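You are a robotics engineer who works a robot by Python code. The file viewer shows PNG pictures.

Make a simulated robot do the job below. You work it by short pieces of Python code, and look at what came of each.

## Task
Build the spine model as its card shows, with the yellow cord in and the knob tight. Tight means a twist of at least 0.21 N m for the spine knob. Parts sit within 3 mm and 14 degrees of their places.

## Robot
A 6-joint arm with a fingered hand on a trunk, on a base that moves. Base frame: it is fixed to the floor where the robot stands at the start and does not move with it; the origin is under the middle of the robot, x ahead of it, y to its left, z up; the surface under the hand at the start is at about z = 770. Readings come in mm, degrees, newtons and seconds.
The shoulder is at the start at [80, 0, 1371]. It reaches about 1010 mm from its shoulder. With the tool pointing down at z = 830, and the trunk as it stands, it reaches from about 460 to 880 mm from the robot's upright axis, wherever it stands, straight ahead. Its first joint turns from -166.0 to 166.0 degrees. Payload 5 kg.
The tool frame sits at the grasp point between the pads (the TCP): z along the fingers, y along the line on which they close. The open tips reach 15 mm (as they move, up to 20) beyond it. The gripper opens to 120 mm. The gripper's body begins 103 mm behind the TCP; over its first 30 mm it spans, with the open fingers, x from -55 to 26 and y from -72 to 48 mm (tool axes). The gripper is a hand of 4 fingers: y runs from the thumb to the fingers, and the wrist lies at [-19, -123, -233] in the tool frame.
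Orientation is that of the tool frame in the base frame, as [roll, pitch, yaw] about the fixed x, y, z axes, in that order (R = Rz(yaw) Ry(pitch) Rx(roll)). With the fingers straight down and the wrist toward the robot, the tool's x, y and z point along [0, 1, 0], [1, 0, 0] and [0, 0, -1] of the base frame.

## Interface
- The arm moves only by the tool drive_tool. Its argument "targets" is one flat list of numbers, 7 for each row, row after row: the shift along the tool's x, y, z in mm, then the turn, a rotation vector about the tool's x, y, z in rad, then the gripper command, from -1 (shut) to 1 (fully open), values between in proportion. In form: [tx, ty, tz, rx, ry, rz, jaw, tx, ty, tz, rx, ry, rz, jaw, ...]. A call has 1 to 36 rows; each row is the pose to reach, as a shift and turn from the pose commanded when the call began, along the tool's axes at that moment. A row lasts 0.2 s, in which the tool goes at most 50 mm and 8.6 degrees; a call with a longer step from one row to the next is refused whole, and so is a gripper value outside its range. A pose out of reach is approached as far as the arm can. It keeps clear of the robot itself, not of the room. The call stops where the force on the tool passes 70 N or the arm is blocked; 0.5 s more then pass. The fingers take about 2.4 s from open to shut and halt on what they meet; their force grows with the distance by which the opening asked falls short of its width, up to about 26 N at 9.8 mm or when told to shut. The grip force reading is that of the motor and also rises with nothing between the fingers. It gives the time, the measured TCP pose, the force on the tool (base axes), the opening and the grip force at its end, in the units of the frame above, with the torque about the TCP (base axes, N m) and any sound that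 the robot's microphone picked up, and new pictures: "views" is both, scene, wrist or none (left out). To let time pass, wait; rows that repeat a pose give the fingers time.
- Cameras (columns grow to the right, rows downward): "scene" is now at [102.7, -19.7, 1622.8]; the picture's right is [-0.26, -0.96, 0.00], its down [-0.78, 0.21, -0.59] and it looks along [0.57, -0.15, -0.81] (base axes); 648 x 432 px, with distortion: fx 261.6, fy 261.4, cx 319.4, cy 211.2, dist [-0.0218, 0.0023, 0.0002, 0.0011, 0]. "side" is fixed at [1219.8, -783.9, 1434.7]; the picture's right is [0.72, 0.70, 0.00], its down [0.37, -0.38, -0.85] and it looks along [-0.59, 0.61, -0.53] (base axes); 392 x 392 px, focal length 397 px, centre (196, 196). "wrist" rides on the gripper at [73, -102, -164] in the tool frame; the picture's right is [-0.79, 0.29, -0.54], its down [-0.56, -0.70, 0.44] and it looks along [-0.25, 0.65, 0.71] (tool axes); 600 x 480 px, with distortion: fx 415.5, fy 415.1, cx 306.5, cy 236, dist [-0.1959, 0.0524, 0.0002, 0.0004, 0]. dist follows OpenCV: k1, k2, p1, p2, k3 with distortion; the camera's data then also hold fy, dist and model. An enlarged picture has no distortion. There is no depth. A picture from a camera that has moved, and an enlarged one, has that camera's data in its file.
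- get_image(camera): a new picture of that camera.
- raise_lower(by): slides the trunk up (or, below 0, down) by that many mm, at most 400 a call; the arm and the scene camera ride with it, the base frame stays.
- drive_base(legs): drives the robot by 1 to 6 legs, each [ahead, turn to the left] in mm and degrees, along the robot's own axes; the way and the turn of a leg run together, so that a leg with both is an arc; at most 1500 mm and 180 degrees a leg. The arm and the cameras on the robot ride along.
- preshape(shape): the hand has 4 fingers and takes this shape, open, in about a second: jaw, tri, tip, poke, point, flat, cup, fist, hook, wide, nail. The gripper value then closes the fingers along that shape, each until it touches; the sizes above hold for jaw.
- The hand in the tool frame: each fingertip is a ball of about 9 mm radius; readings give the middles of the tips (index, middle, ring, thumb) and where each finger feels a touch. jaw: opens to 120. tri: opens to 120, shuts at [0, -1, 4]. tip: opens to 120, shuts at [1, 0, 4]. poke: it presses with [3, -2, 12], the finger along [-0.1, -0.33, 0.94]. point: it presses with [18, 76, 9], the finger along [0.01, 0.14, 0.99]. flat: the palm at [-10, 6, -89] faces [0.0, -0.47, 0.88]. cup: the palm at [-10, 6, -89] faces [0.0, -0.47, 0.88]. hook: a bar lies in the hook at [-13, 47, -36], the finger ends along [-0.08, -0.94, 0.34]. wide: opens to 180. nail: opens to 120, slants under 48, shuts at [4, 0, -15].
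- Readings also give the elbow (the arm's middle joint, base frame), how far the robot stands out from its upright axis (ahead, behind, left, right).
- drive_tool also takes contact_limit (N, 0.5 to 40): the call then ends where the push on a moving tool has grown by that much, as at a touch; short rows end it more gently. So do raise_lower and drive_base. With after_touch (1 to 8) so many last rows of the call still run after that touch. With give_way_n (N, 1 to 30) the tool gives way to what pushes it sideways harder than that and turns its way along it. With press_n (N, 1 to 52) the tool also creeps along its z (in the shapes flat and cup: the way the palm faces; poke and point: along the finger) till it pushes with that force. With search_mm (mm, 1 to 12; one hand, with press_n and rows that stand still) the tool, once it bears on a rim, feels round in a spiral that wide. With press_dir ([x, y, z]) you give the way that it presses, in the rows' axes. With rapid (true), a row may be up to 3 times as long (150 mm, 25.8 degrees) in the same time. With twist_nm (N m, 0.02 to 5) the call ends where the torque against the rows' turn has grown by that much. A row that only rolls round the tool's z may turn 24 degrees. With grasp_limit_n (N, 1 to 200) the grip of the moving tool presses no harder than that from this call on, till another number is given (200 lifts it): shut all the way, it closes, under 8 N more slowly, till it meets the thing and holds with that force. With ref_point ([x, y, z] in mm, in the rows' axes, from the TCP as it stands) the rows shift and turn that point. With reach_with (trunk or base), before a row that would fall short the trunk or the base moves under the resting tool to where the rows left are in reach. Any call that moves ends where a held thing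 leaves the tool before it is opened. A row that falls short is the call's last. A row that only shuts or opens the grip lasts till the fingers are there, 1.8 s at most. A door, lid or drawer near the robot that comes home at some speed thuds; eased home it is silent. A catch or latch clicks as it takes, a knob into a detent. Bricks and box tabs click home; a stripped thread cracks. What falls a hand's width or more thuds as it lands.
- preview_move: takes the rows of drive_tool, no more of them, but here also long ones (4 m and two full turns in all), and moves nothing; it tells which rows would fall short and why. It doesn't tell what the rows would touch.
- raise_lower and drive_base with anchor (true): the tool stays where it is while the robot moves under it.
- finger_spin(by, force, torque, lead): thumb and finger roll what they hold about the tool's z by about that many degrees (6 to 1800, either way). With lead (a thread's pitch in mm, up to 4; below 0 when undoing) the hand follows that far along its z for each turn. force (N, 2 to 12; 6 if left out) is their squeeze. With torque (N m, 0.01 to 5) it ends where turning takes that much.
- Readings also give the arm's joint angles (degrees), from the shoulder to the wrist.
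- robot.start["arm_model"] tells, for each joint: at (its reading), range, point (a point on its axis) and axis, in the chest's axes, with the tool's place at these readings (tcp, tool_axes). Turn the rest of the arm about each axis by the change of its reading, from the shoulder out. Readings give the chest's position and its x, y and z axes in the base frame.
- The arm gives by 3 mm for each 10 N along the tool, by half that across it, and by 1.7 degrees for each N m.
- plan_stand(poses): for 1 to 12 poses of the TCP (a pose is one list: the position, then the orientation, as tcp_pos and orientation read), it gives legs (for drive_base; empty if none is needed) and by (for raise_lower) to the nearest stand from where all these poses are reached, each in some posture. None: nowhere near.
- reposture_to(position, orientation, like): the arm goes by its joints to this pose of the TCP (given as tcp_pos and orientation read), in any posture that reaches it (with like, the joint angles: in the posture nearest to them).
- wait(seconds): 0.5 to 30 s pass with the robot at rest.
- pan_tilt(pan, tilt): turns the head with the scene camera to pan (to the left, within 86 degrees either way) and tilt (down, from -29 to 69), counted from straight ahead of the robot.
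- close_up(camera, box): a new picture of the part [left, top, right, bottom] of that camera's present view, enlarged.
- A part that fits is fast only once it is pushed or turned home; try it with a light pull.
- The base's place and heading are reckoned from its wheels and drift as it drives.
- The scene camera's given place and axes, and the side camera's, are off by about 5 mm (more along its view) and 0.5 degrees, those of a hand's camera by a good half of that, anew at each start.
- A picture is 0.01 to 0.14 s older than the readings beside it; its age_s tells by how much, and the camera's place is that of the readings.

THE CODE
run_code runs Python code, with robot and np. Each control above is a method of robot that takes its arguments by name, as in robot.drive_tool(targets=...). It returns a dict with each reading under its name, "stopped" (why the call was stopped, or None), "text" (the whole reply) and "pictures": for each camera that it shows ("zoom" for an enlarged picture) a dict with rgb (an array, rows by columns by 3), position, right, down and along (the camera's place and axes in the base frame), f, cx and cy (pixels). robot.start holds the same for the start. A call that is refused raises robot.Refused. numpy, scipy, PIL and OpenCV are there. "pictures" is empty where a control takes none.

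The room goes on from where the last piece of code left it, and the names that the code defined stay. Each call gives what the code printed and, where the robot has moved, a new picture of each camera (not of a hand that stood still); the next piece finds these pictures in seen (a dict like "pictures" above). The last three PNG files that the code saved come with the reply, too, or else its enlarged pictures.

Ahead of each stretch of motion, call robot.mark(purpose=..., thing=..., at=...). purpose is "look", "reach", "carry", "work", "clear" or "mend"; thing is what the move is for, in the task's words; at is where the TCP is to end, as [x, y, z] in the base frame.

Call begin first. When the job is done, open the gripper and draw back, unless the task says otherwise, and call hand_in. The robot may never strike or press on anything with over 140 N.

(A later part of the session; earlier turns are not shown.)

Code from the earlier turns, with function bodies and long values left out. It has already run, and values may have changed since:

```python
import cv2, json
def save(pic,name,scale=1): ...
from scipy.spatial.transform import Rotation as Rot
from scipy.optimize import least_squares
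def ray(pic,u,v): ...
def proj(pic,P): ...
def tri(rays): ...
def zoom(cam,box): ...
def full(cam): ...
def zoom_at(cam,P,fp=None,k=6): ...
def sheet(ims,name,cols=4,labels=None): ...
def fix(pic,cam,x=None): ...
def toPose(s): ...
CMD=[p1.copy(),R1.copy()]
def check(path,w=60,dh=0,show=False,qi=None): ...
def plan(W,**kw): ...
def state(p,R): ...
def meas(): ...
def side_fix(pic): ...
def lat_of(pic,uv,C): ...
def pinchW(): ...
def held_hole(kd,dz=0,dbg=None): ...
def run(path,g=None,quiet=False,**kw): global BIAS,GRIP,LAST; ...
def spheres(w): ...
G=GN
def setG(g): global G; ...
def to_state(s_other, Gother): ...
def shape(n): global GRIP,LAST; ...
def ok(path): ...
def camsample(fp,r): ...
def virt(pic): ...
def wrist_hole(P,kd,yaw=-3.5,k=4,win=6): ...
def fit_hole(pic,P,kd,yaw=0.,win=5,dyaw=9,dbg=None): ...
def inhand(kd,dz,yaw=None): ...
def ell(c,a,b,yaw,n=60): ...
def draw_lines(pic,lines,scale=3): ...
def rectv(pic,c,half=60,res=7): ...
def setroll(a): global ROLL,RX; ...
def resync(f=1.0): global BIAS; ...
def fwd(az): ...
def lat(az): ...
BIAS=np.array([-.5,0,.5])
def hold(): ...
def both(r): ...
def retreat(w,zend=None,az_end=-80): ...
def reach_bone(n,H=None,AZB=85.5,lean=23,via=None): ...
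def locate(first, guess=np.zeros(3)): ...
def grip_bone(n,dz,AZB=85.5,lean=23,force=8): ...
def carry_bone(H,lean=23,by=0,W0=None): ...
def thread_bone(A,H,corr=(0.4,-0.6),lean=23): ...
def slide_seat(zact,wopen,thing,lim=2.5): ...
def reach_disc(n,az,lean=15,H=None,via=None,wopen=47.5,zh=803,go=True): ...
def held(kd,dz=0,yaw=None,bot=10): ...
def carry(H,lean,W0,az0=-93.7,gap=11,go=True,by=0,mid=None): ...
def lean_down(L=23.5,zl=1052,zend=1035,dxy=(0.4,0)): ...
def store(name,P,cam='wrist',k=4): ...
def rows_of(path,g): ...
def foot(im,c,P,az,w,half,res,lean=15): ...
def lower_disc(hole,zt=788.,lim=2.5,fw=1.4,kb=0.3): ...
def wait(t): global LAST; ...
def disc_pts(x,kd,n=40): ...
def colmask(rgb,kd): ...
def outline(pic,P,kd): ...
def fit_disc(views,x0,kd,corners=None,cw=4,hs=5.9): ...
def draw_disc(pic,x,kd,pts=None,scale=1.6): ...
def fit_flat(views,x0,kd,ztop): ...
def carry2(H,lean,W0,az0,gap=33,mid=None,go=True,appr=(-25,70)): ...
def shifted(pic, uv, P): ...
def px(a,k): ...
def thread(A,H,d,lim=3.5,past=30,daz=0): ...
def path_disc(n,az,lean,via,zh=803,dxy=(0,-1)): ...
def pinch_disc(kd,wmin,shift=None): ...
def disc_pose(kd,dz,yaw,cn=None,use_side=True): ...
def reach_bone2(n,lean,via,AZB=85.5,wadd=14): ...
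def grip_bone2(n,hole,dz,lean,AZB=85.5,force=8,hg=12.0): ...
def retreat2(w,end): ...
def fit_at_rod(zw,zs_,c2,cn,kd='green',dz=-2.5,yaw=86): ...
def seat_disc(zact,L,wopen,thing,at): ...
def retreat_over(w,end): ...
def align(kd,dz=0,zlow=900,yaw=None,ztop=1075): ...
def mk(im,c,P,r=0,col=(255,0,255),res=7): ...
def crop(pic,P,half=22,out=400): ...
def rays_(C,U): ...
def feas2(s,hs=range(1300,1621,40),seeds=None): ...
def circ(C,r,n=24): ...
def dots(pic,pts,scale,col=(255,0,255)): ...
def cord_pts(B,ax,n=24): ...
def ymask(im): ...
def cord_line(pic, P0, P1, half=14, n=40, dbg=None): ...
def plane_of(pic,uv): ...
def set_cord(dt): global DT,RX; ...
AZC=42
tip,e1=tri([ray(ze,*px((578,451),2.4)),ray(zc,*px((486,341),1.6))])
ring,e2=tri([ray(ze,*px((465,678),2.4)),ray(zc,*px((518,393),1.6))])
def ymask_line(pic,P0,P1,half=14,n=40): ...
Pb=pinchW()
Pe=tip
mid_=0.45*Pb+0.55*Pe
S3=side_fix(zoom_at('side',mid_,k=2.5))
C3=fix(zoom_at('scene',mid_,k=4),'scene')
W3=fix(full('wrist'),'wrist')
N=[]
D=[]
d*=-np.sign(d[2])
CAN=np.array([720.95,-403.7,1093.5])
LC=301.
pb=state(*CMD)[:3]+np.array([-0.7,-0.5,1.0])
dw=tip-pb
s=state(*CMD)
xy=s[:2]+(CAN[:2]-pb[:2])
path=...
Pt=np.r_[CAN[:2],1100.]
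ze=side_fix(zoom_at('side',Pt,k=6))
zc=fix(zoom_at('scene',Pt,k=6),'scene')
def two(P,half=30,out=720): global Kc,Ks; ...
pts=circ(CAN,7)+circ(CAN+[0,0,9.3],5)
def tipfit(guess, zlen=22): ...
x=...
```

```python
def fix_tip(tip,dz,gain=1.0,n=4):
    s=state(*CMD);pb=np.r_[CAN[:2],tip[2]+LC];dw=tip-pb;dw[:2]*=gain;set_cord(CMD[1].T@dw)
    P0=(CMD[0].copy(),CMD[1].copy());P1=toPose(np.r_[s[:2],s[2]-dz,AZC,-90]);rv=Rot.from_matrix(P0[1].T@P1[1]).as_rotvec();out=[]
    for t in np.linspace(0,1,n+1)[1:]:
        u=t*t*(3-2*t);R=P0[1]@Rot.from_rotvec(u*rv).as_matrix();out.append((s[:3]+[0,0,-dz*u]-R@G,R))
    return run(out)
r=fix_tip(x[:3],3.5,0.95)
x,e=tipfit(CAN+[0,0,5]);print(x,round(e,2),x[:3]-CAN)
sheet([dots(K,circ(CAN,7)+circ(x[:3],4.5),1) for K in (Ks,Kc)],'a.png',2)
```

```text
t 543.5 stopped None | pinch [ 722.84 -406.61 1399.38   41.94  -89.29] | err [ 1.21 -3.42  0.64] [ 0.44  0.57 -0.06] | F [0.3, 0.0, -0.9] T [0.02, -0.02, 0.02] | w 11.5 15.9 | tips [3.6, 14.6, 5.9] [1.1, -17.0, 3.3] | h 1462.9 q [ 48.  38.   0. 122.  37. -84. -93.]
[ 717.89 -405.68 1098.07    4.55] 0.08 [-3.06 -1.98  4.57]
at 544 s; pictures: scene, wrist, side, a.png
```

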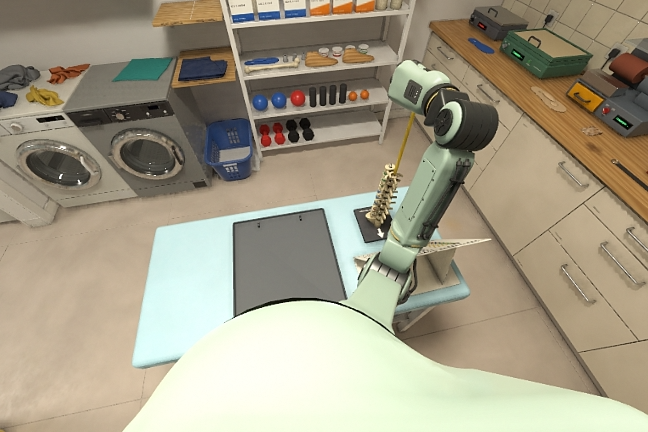

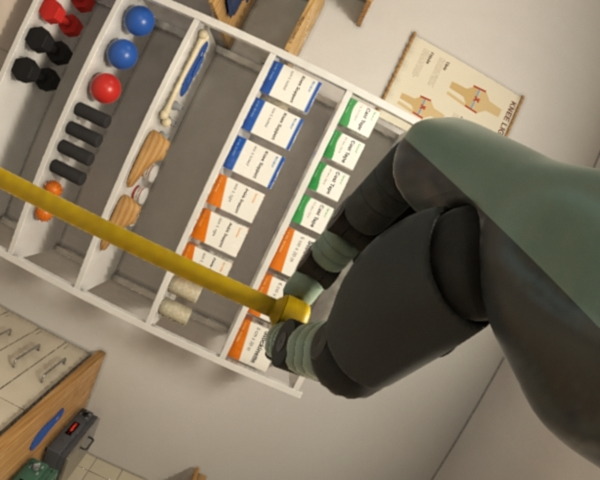

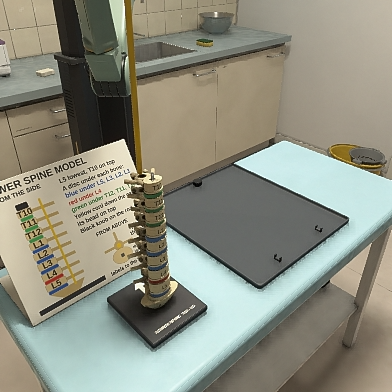

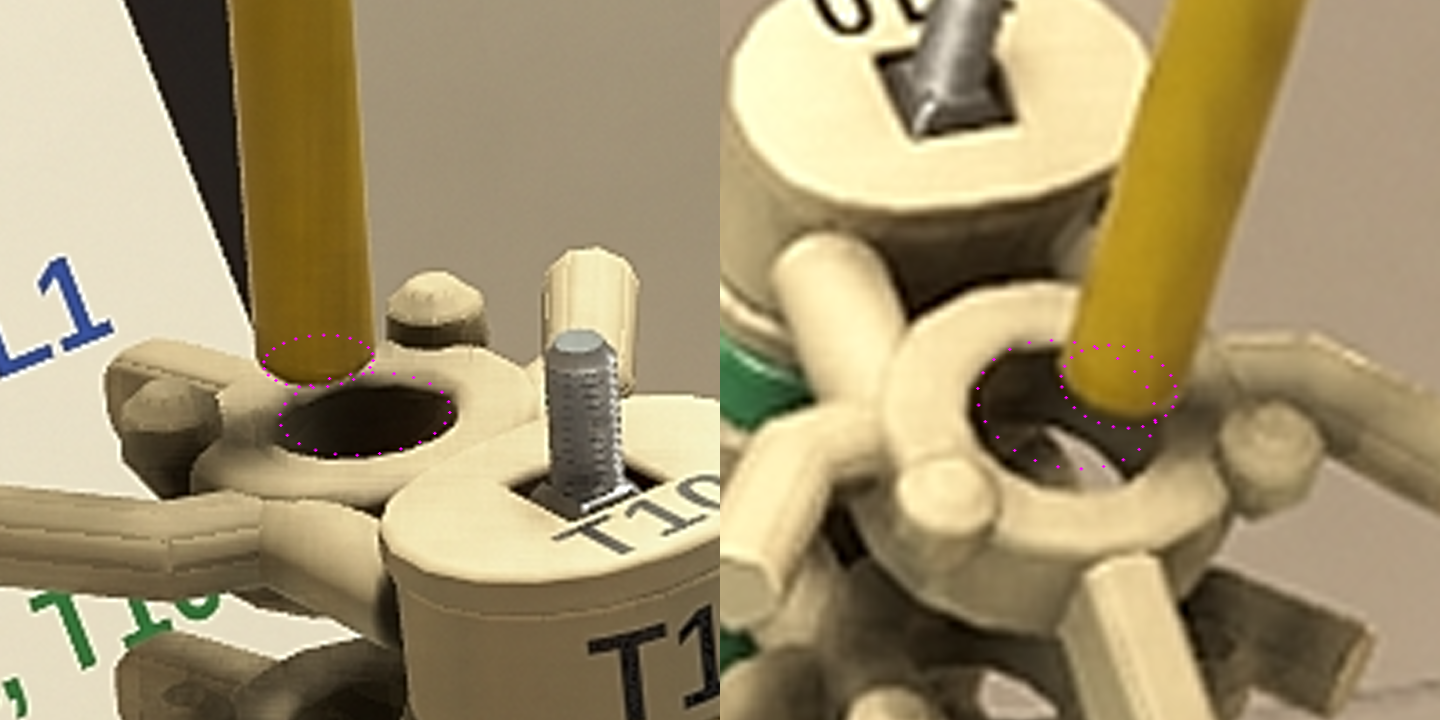

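```python
s=state(*CMD);set_cord(CMD[1].T@np.array([-2.7,0,-301.]))
xy=s[:2]+[0,1.8]
P=[toPose(np.r_[xy,s[2]-dz,AZC,-90]) for dz in (0.8,1.8,3.2,5,7,9.5,12.5,16)]
r=run(P,contact_limit=2.0)
two(CAN+[0,0,-5]);sheet([dots(K,circ(CAN,7),1) for K in (Ks,Kc)],'a.png',2)
```

```text
t 545.5 stopped None | pinch [ 722.58 -403.81 1382.35   42.08  -89.82] | err [ 0.92 -2.42 -0.44] [0.13 0.12 0.08] | F [0.8, 0.2, -0.3] T [-0.01, 0.03, -0.02] | w 11.5 15.8 | tips [3.6, 14.6, 5.9] [1.1, -17.0, 3.3] | h 1462.9 q [ 47.  35.   0. 123.  38. -81. -94.]
at 546 s; pictures: scene, wrist, side, a.png
```

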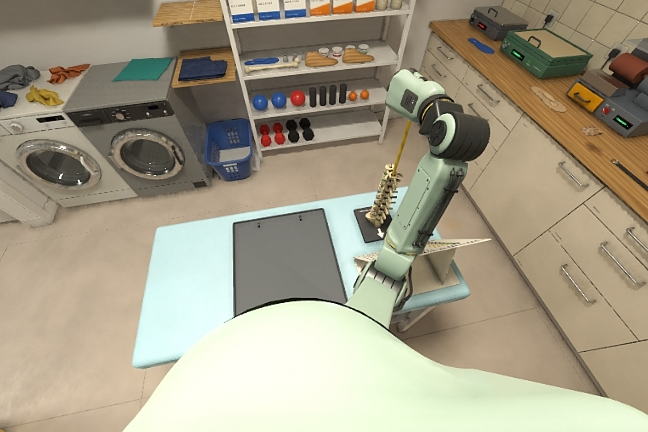

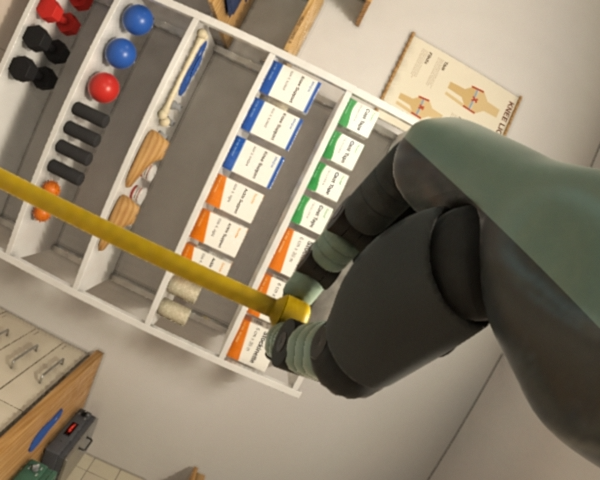

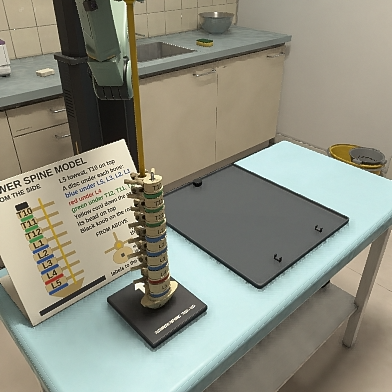

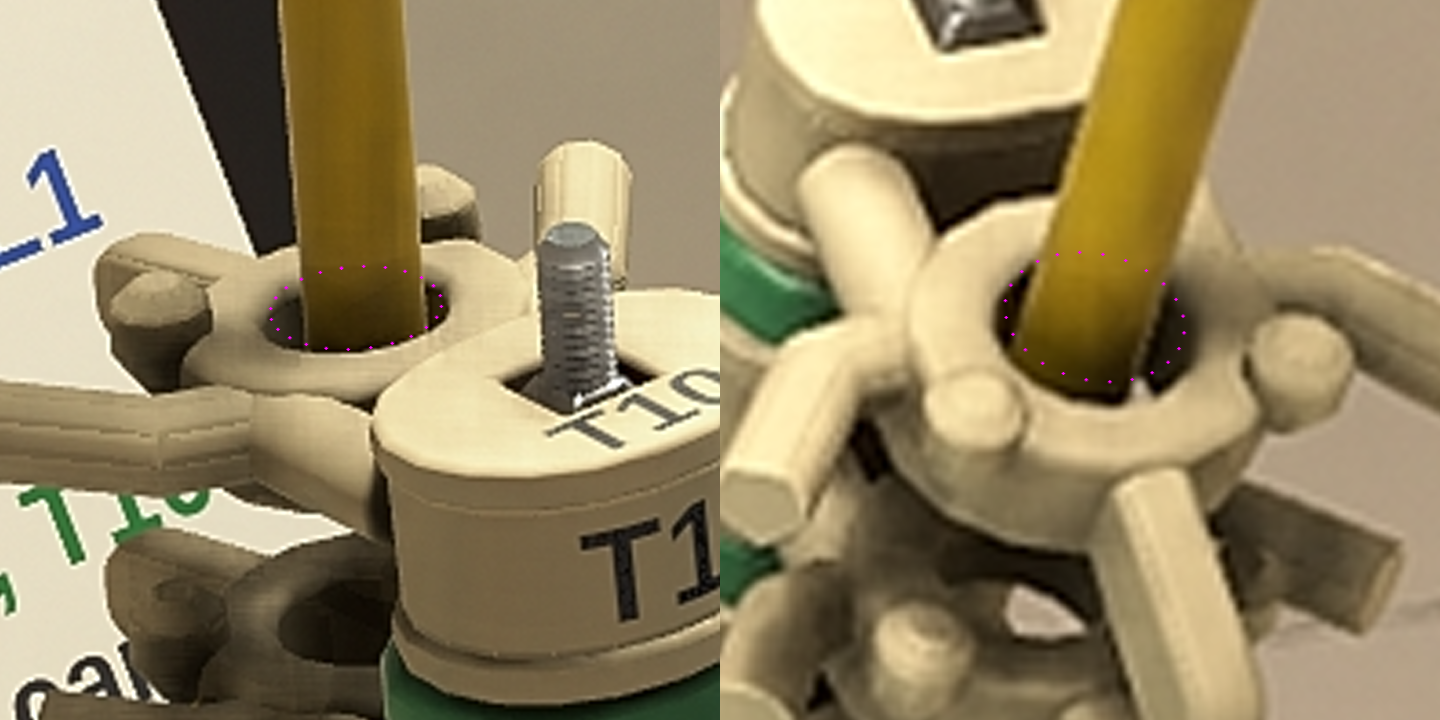

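```python
def feed(z1,dxy=(0,0),lim=2.5,step=5.):
    s=state(*CMD);n=int(np.ceil((s[2]-z1)/step));P=[toPose(np.r_[s[:2]+np.array(dxy)*min(1,(i+1)/max(1,n*.6)),s[2]+(z1-s[2])*(i+1)/n,AZC,-90]) for i in range(n)]
    assert ok(P);r=run(P,contact_limit=lim);print(r.get('touch'));return r
def back_view(z,name='b.png'):
    zc=fix(zoom_at('scene',np.r_[CAN[:2],z],k=6),'scene');uv=proj(zc,np.r_[CAN[:2],z])[0];l=int(np.clip(uv[0]-130,0,388))
    im=dots(zc,[np.r_[CAN[:2],z_] for z_ in range(790,1300,10)],2.4)[:,int(l*2.4):int((l+260)*2.4)]
    zs=side_fix(zoom_at('side',np.r_[CAN[:2],z],k=3.5));sheet([im,dots(zs,[np.r_[CAN[:2],z_] for z_ in range(790,1300,10)],2.6)[:,200:824]],name,2)
r=feed(1275,(-0.6,0));back_view(1050)
```

```text
t 550.3 stopped None | pinch [ 723.78 -402.11 1275.05   42.08  -89.82] | err [ 2.72 -0.72  0.06] [0.13 0.12 0.08] | F [0.6, 0.3, -1.2] T [-0.04, 0.03, -0.01] | w 11.6 16.0 | tips [3.6, 14.6, 5.9] [1.9, -17.4, 3.7] | h 1462.9 q [  47.   22.    0.  120.   40.  -69. -105.]
[[3.3, 7.5, 6.2], None, None, [1.6, -10.1, 4.6]]
at 550 s; pictures: scene, wrist, side, b.png
```

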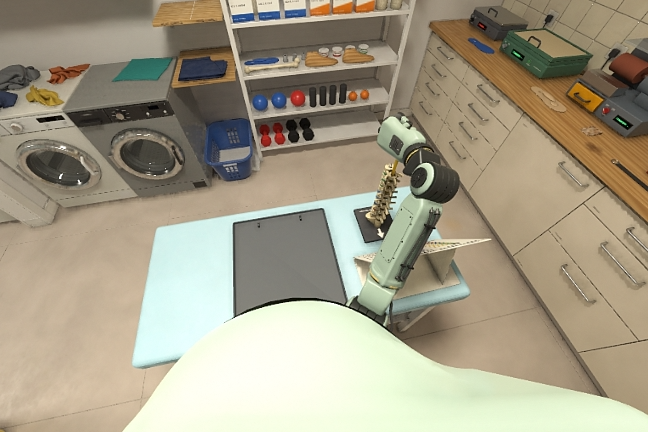

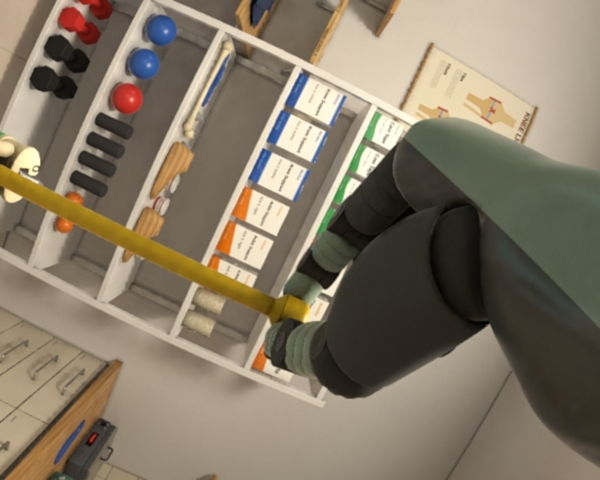

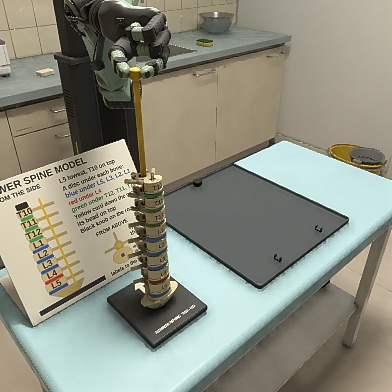

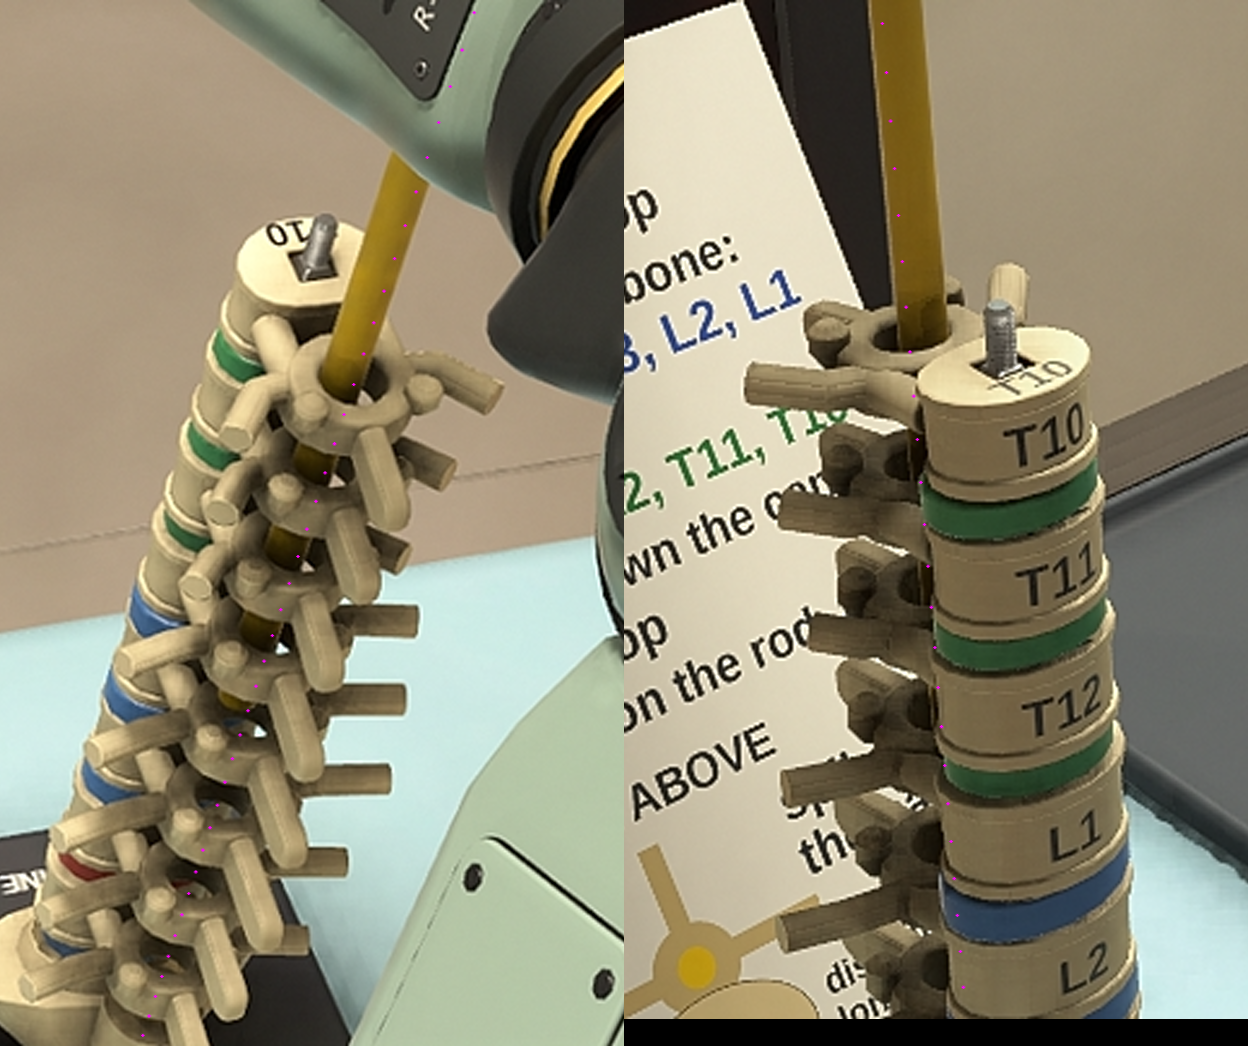

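```python
s=state(*CMD);xy=s[:2]+[-2.4,-1.7]
P=[toPose(np.r_[s[:2]+0.6*(xy-s[:2]),s[2]-2,AZC,-90])]+[toPose(np.r_[xy,z,AZC,-90]) for z in np.linspace(s[2]-5,1150,25)]
T=check(P[::4]+P[-1:],w=14);assert ok(P)
r=run(P,contact_limit=2.5);print(r.get('touch'));back_view(960)
```

```text
rows 8 ikerr 0.0 j4min 111 j6min -68 armaxis-card 143 hand-card 69 hand-rod 31 lowest 1016
t 551.6 stopped stopped in row 4: the force on the tool changed by as much as was asked; the commanded pose now lies on the row's line, as far along as the tool got | pinch [ 719.18 -404.91 1273.05   42.08  -89.82] | err [-0.15 -2.3   0.95] [0.13 0.12 0.08] | F [-0.9, 0.4, 1.3] T [-0.01, -0.01, -0.02] | w 11.0 15.8 | tips [2.4, 12.1, 5.0] [1.9, -14.9, 1.7] | h 1462.9 q [  48.   22.    0.  120.   41.  -68. -105.]
[[3.2, 8.0, 5.2], None, None, [3.2, -9.0, 3.8]]
at 552 s; pictures: scene, wrist, side, b.png
```

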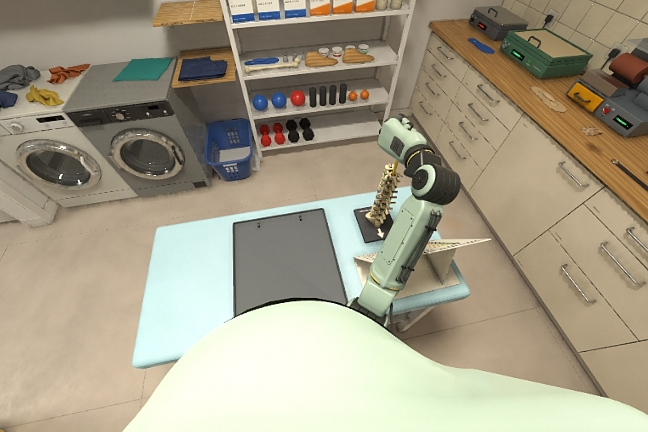

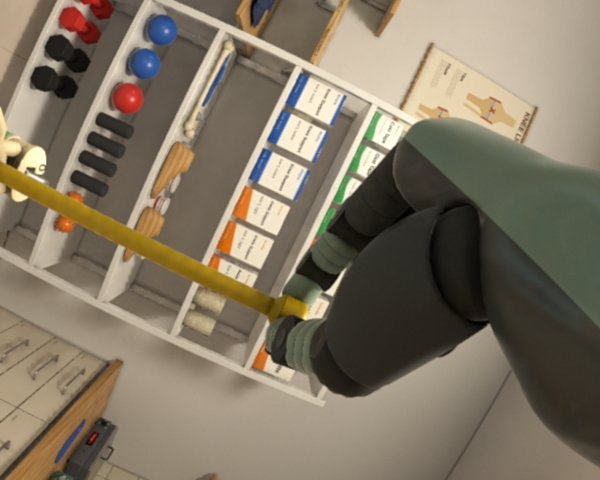

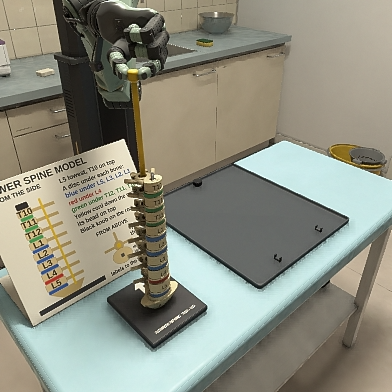

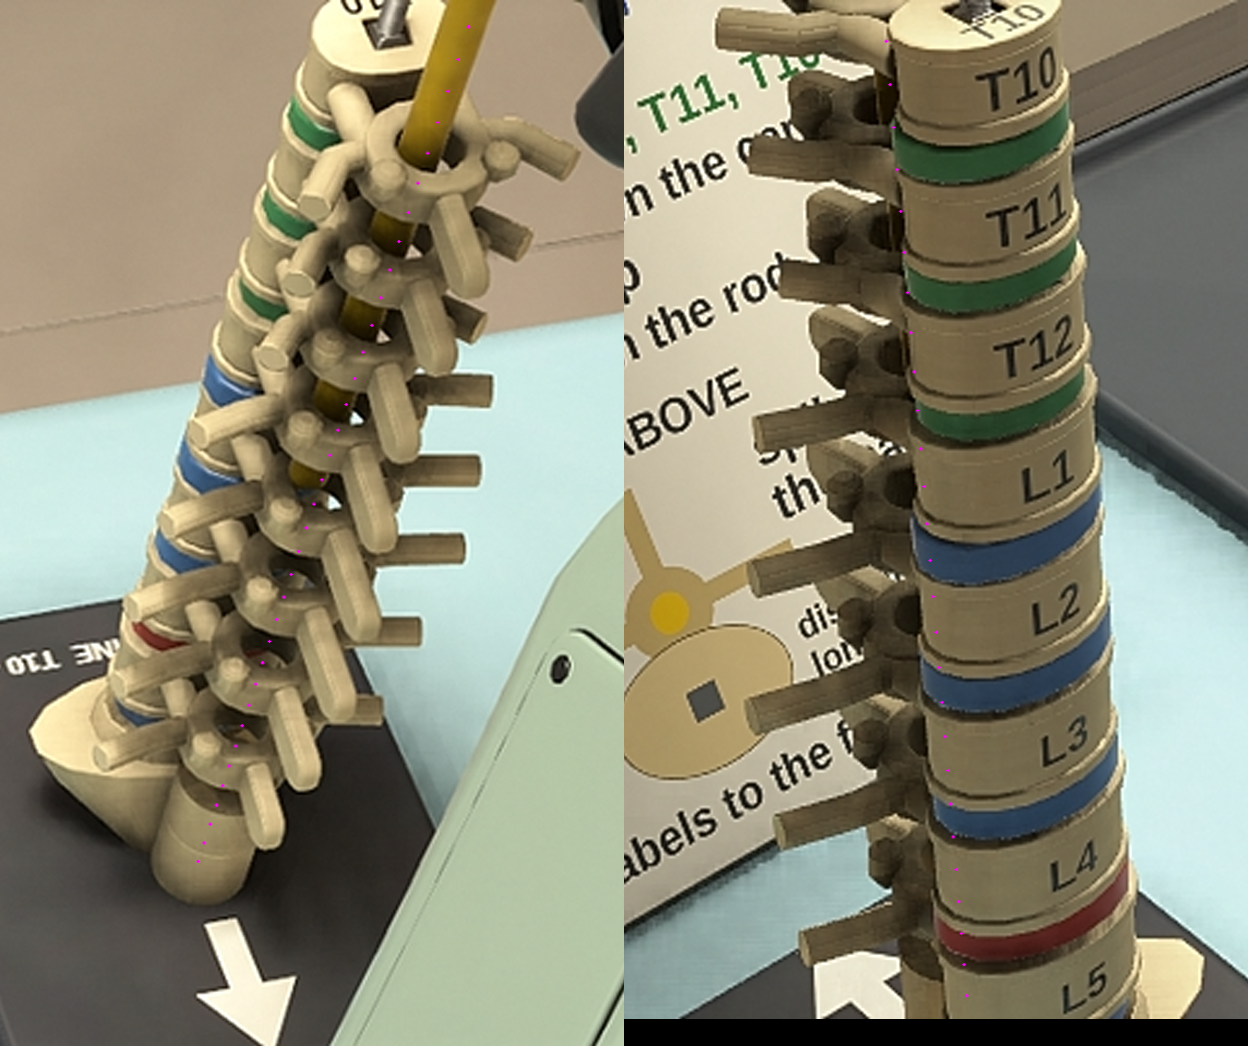

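```python
def three(z,half=32):
    P=np.r_[CAN[:2],z];two(P,half,700)
    pts=[np.r_[CAN[:2],z_] for z_ in np.arange(z-40,z+50,5)]+circ(P,7)
    sheet([dots(cv_gain(K),pts,1) for K in (Ks,Kc)],'a.png',2)
def cv_gain(K,g=0.65):
    q=dict(K);q['rgb']=(255*(K['rgb']/255.)**g).astype(np.uint8);return q
three(971.);print(state(*CMD),BIAS)
Pb=pinchW();Pe=np.r_[CAN[:2],1100.]
S3=side_fix(zoom_at('side',0.5*(Pb+Pe),k=3));W3=fix(full('wrist'),'wrist');C3=fix(zoom_at('scene',Pe,k=6),'scene')
def cord_off(zs=(1270,1100,972)):
    Pb=pinchW();Pe=np.r_[CAN[:2],1100.];N=[];D=[]
    S3=side_fix(zoom_at('side',0.5*(Pb+Pe),k=3));W3=fix(full('wrist'),'wrist')
    for pic in (S3,W3):
        uv=ymask_line(pic,Pb+[0,0,-15],Pe+[0,0,8]);n=plane_of(pic,uv);N.append(n);D.append(n@pic['position'])
    N=np.array(N);D=np.array(D);print(np.round(N,2))
    for z in zs: print(z,'offset along each plane normal',np.round(D-N@np.r_[CAN[:2],z],2),'solve',np.linalg.solve(N[:,:2],D-N[:,2]*z)-CAN[:2])
cord_off()
```

```text
[ 719.33 -402.62 1272.11   42.    -90.  ] [ 1.95 -1.4   0.08]
[[-0.6  -0.8  -0.01]
 [ 0.31  0.95  0.02]]
1270 offset along each plane normal [ 0.79 -1.38] solve [ 1.08 -1.81]
1100 offset along each plane normal [-1.64  1.64] solve [0.76 1.48]
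972 offset along each plane normal [-3.47  3.92] solve [0.52 3.96]
at 552 s; pictures: a.png
```

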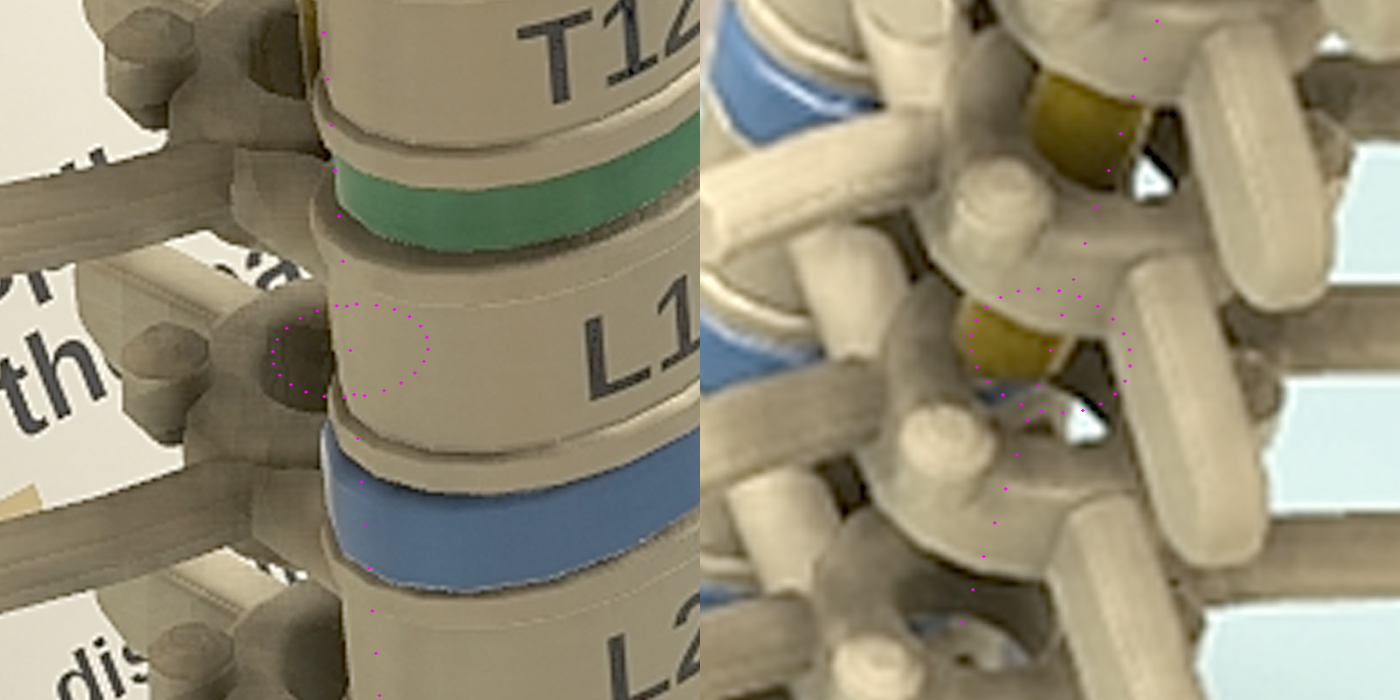

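```python
robot.mark(purpose='mend',thing='yellow cord',at=[float(CAN[0]),float(CAN[1]),1276.])
s=state(*CMD);r=run([toPose(s+[0,0.3,dz,0,0]) for dz in (2,3.5)])
three(971.);cord_off()
```

```text
t 552.4 stopped None | pinch [ 719.47 -404.01 1274.63   41.97  -89.64] | err [ 0.15 -1.7  -0.95] [ 0.34  0.16 -0.03] | F [-0.2, 0.0, -0.7] T [0.01, -0.02, -0.02] | w 10.9 16.2 | tips [2.4, 12.1, 5.0] [1.8, -15.6, 4.0] | h 1462.9 q [  48.   22.    0.  120.   41.  -69. -105.]
[[ 0.61  0.8   0.01]
 [-0.31 -0.95 -0.01]]
1270 offset along each plane normal [-0.93  0.86] solve [-0.62 -0.7 ]
1100 offset along each plane normal [ 0.32 -0.95] solve [-1.37  1.45]
972 offset along each plane normal [ 1.27 -2.31] solve [-1.94  3.07]
at 552 s; pictures: scene, wrist, side, a.png
```

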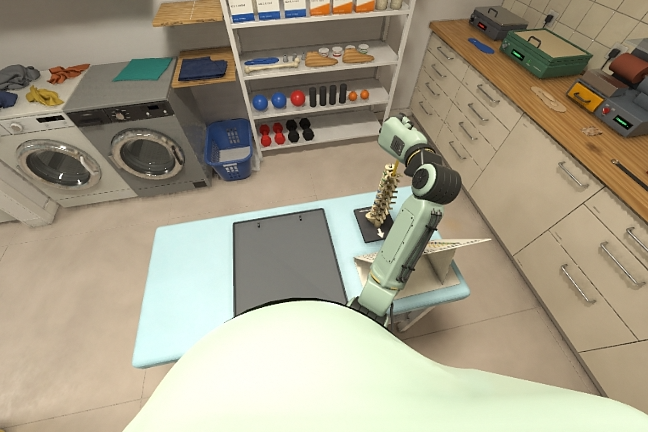

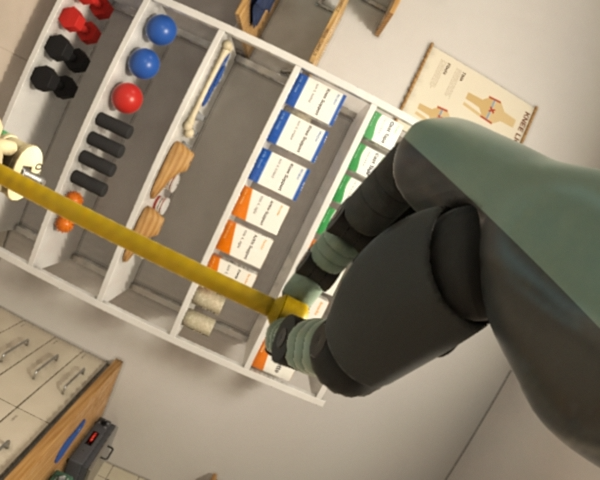

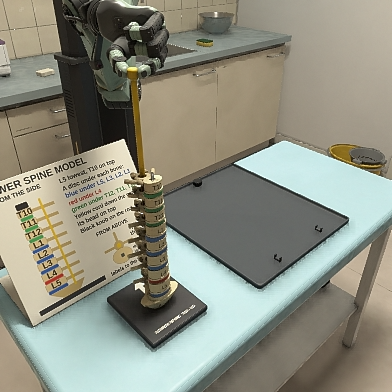

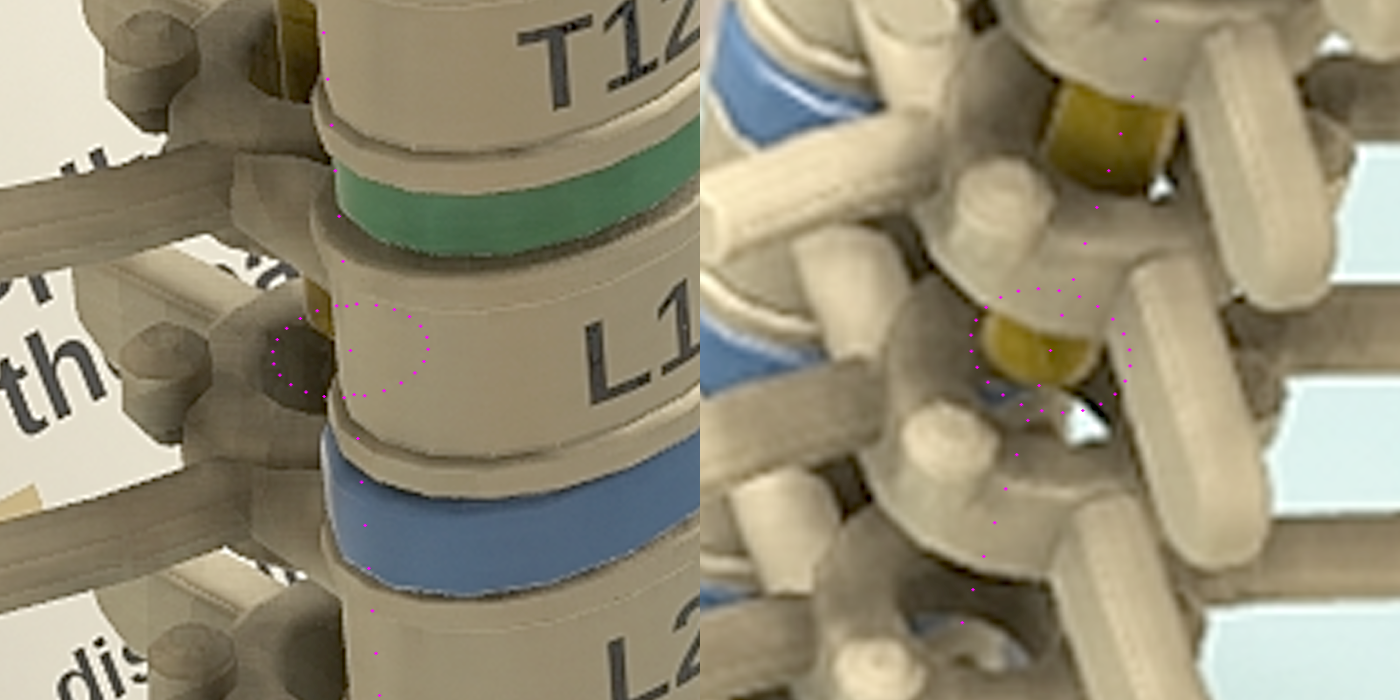

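```python
robot.mark(purpose='carry',thing='yellow cord',at=[float(CAN[0]),float(CAN[1]),1110.])
s=state(*CMD);set_cord(CMD[1].T@np.array([0.9,1.8,-301.]));xy=s[:2]
P=[toPose(np.r_[xy,z,AZC,-90]) for z in [s[2]-.5,s[2]-2,s[2]-4.5,s[2]-8]+list(np.linspace(s[2]-12.5,1150,24))]
assert ok(P)
r=run(P,contact_limit=2.5);print(r.get('touch'));back_view(940)
three(pinchW()[2]-LC-3)
```

```text
t 558.5 stopped None | pinch [ 717.27 -403.43 1151.77   42.04  -89.92] | err [-2.06 -1.11  1.78] [-0.03  0.16  0.04] | F [-0.2, 0.1, -0.5] T [-0.02, -0.01, 0.0] | w 9.8 16.3 | tips [2.2, 11.6, 5.2] [1.0, -15.2, 3.0] | h 1462.9 q [  48.   11.    0.  111.   48.  -55. -121.]
[[2.4, 8.2, 4.4], None, None, [2.1, -9.4, 3.6]]
at 559 s; pictures: scene, wrist, side, b.png, a.png
```

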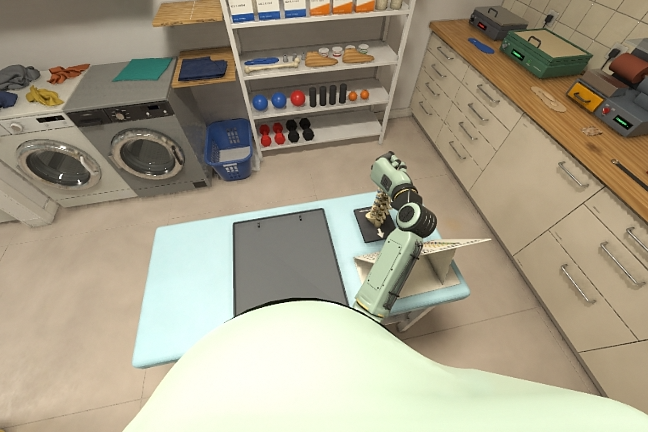

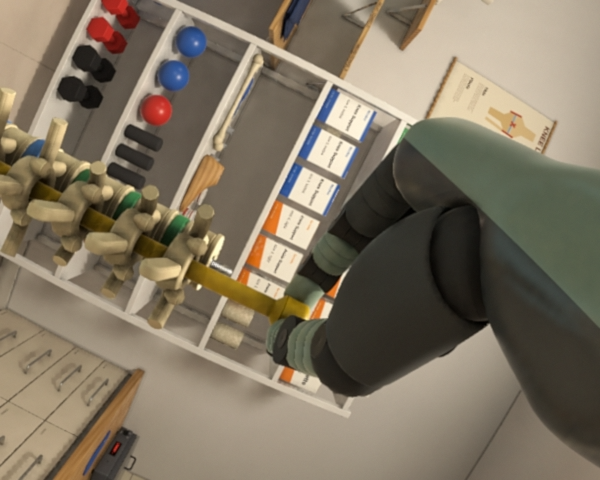

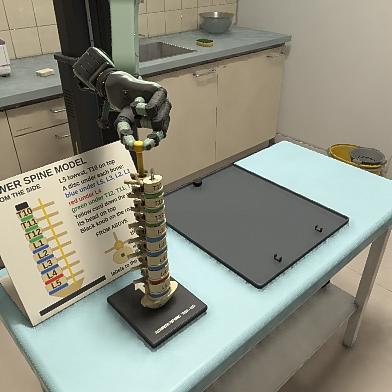

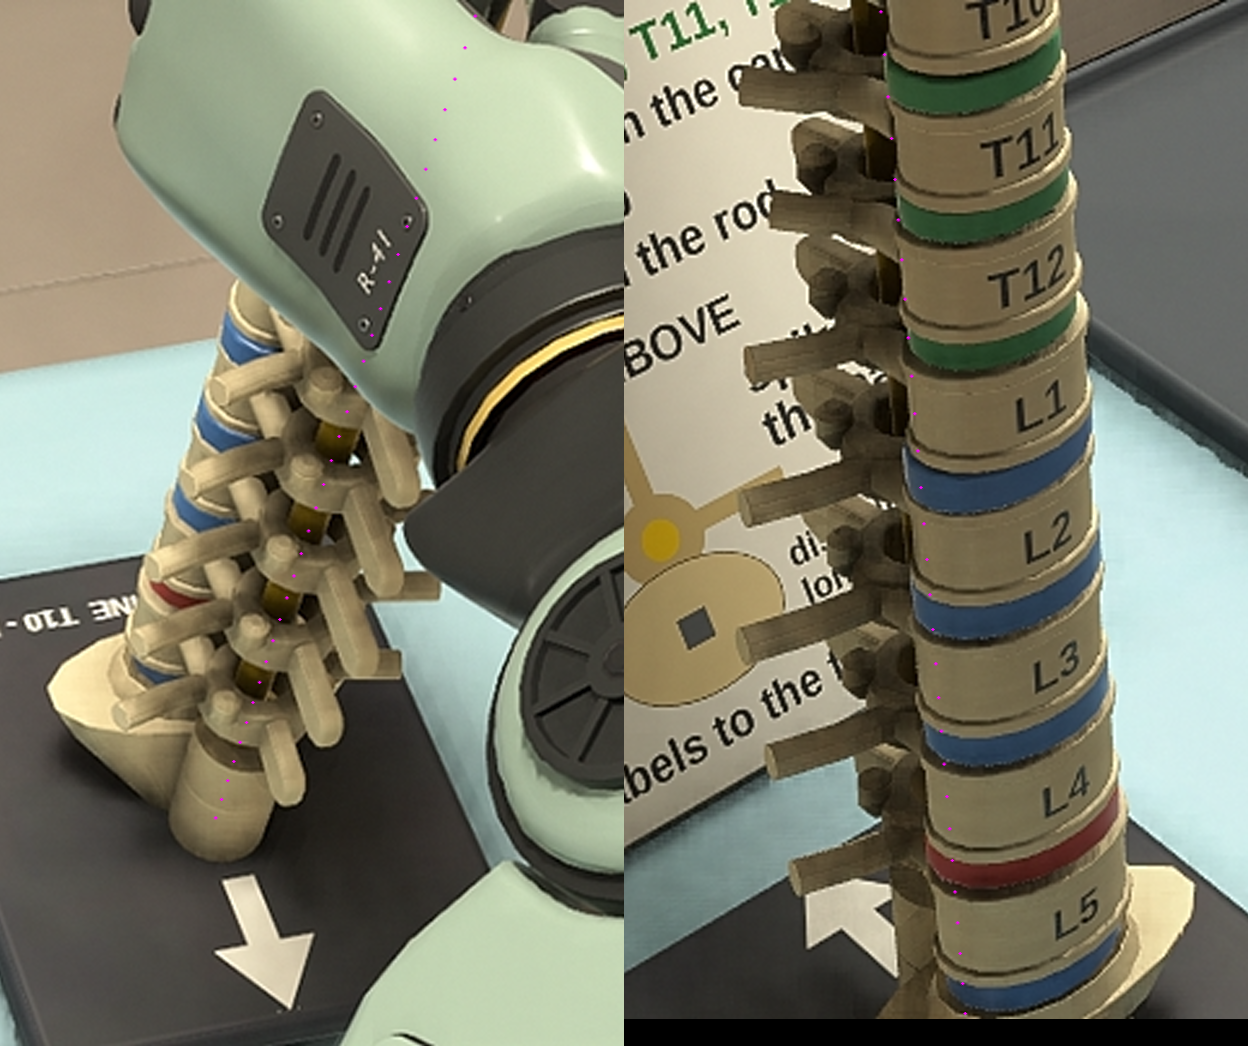

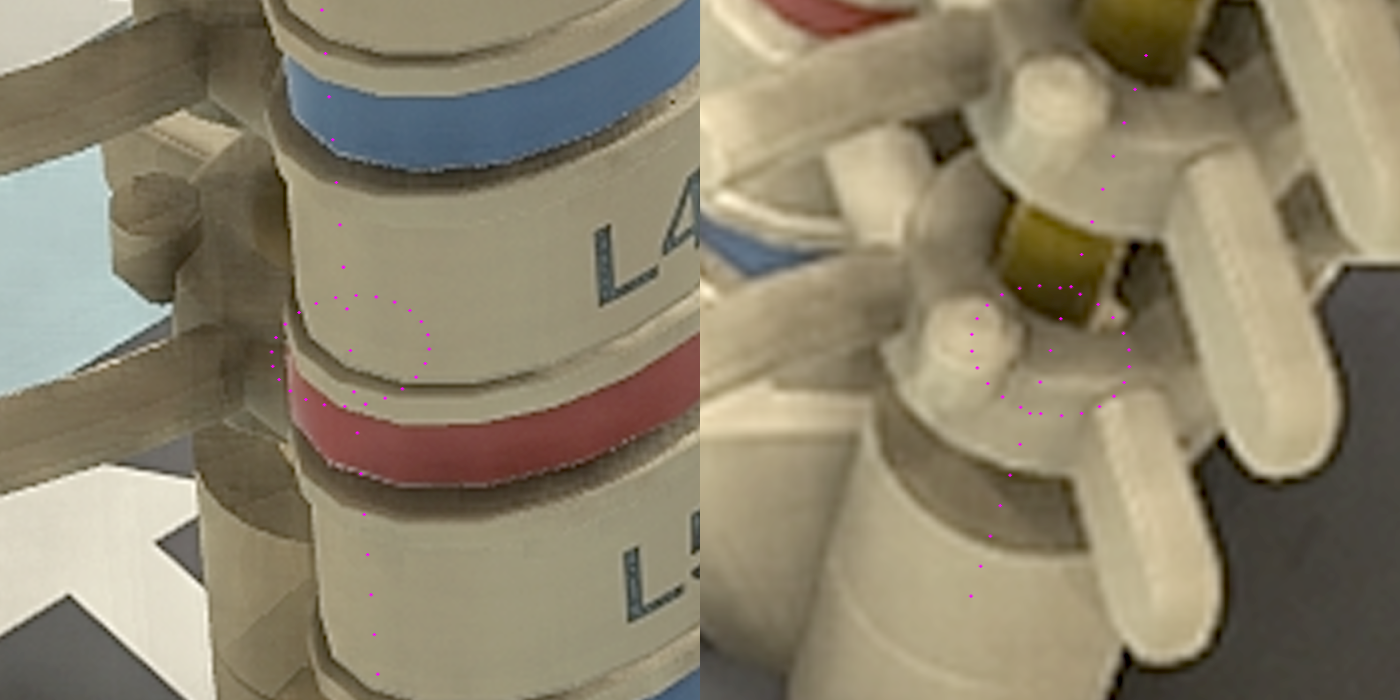

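```python
s=state(*CMD);set_cord(CMD[1].T@np.array([2.9,2.3,-301.]));xy=s[:2]+[2.6,0]
P=[toPose(np.r_[xy,z,AZC,-90]) for z in [s[2]-1,s[2]-3.5,s[2]-7]+list(np.arange(s[2]-10,s[2]-20,-2.5))+list(np.linspace(s[2]-21,1110,6))+[1108,1106.5]]
T=check(P[::3]+P[-1:],w=14);assert ok(P) and T[:,4].min()>25
r=run(P,contact_limit=2.5);print(r.get('touch'))
three(pinchW()[2]-LC+20);save(zoom_at('side',CAN+[0,0,15],k=6),'b.png',2.2);save(zoom('wrist',[190,220,350,380]),'c.png',1.5)
```

```text
rows 6 ikerr 0.0 j4min 106 j6min -54 armaxis-card 117 hand-card 45 hand-rod 8 lowest 1012
t 560.5 stopped stopped in row 7: the force on the tool changed by as much as was asked; the commanded pose now lies on the row's line, as far along as the tool got | pinch [ 717.75 -401.84 1138.96   42.01  -89.7 ] | err [-4.17  0.48  0.85] [0.17 0.27 0.01] | F [-1.4, 3.1, 0.0] T [0.0, 0.04, -0.02] | w 6.6 5.6 | tips [4.5, 4.4, 2.7] [0.1, -8.6, 2.1] | h 1462.9 q [  48.   11.    0.  110.   48.  -54. -122.]
[None, None, None, [0.2, -4.6, 8.9]]
at 561 s; pictures: scene, wrist, side, a.png, b.png, c.png
```

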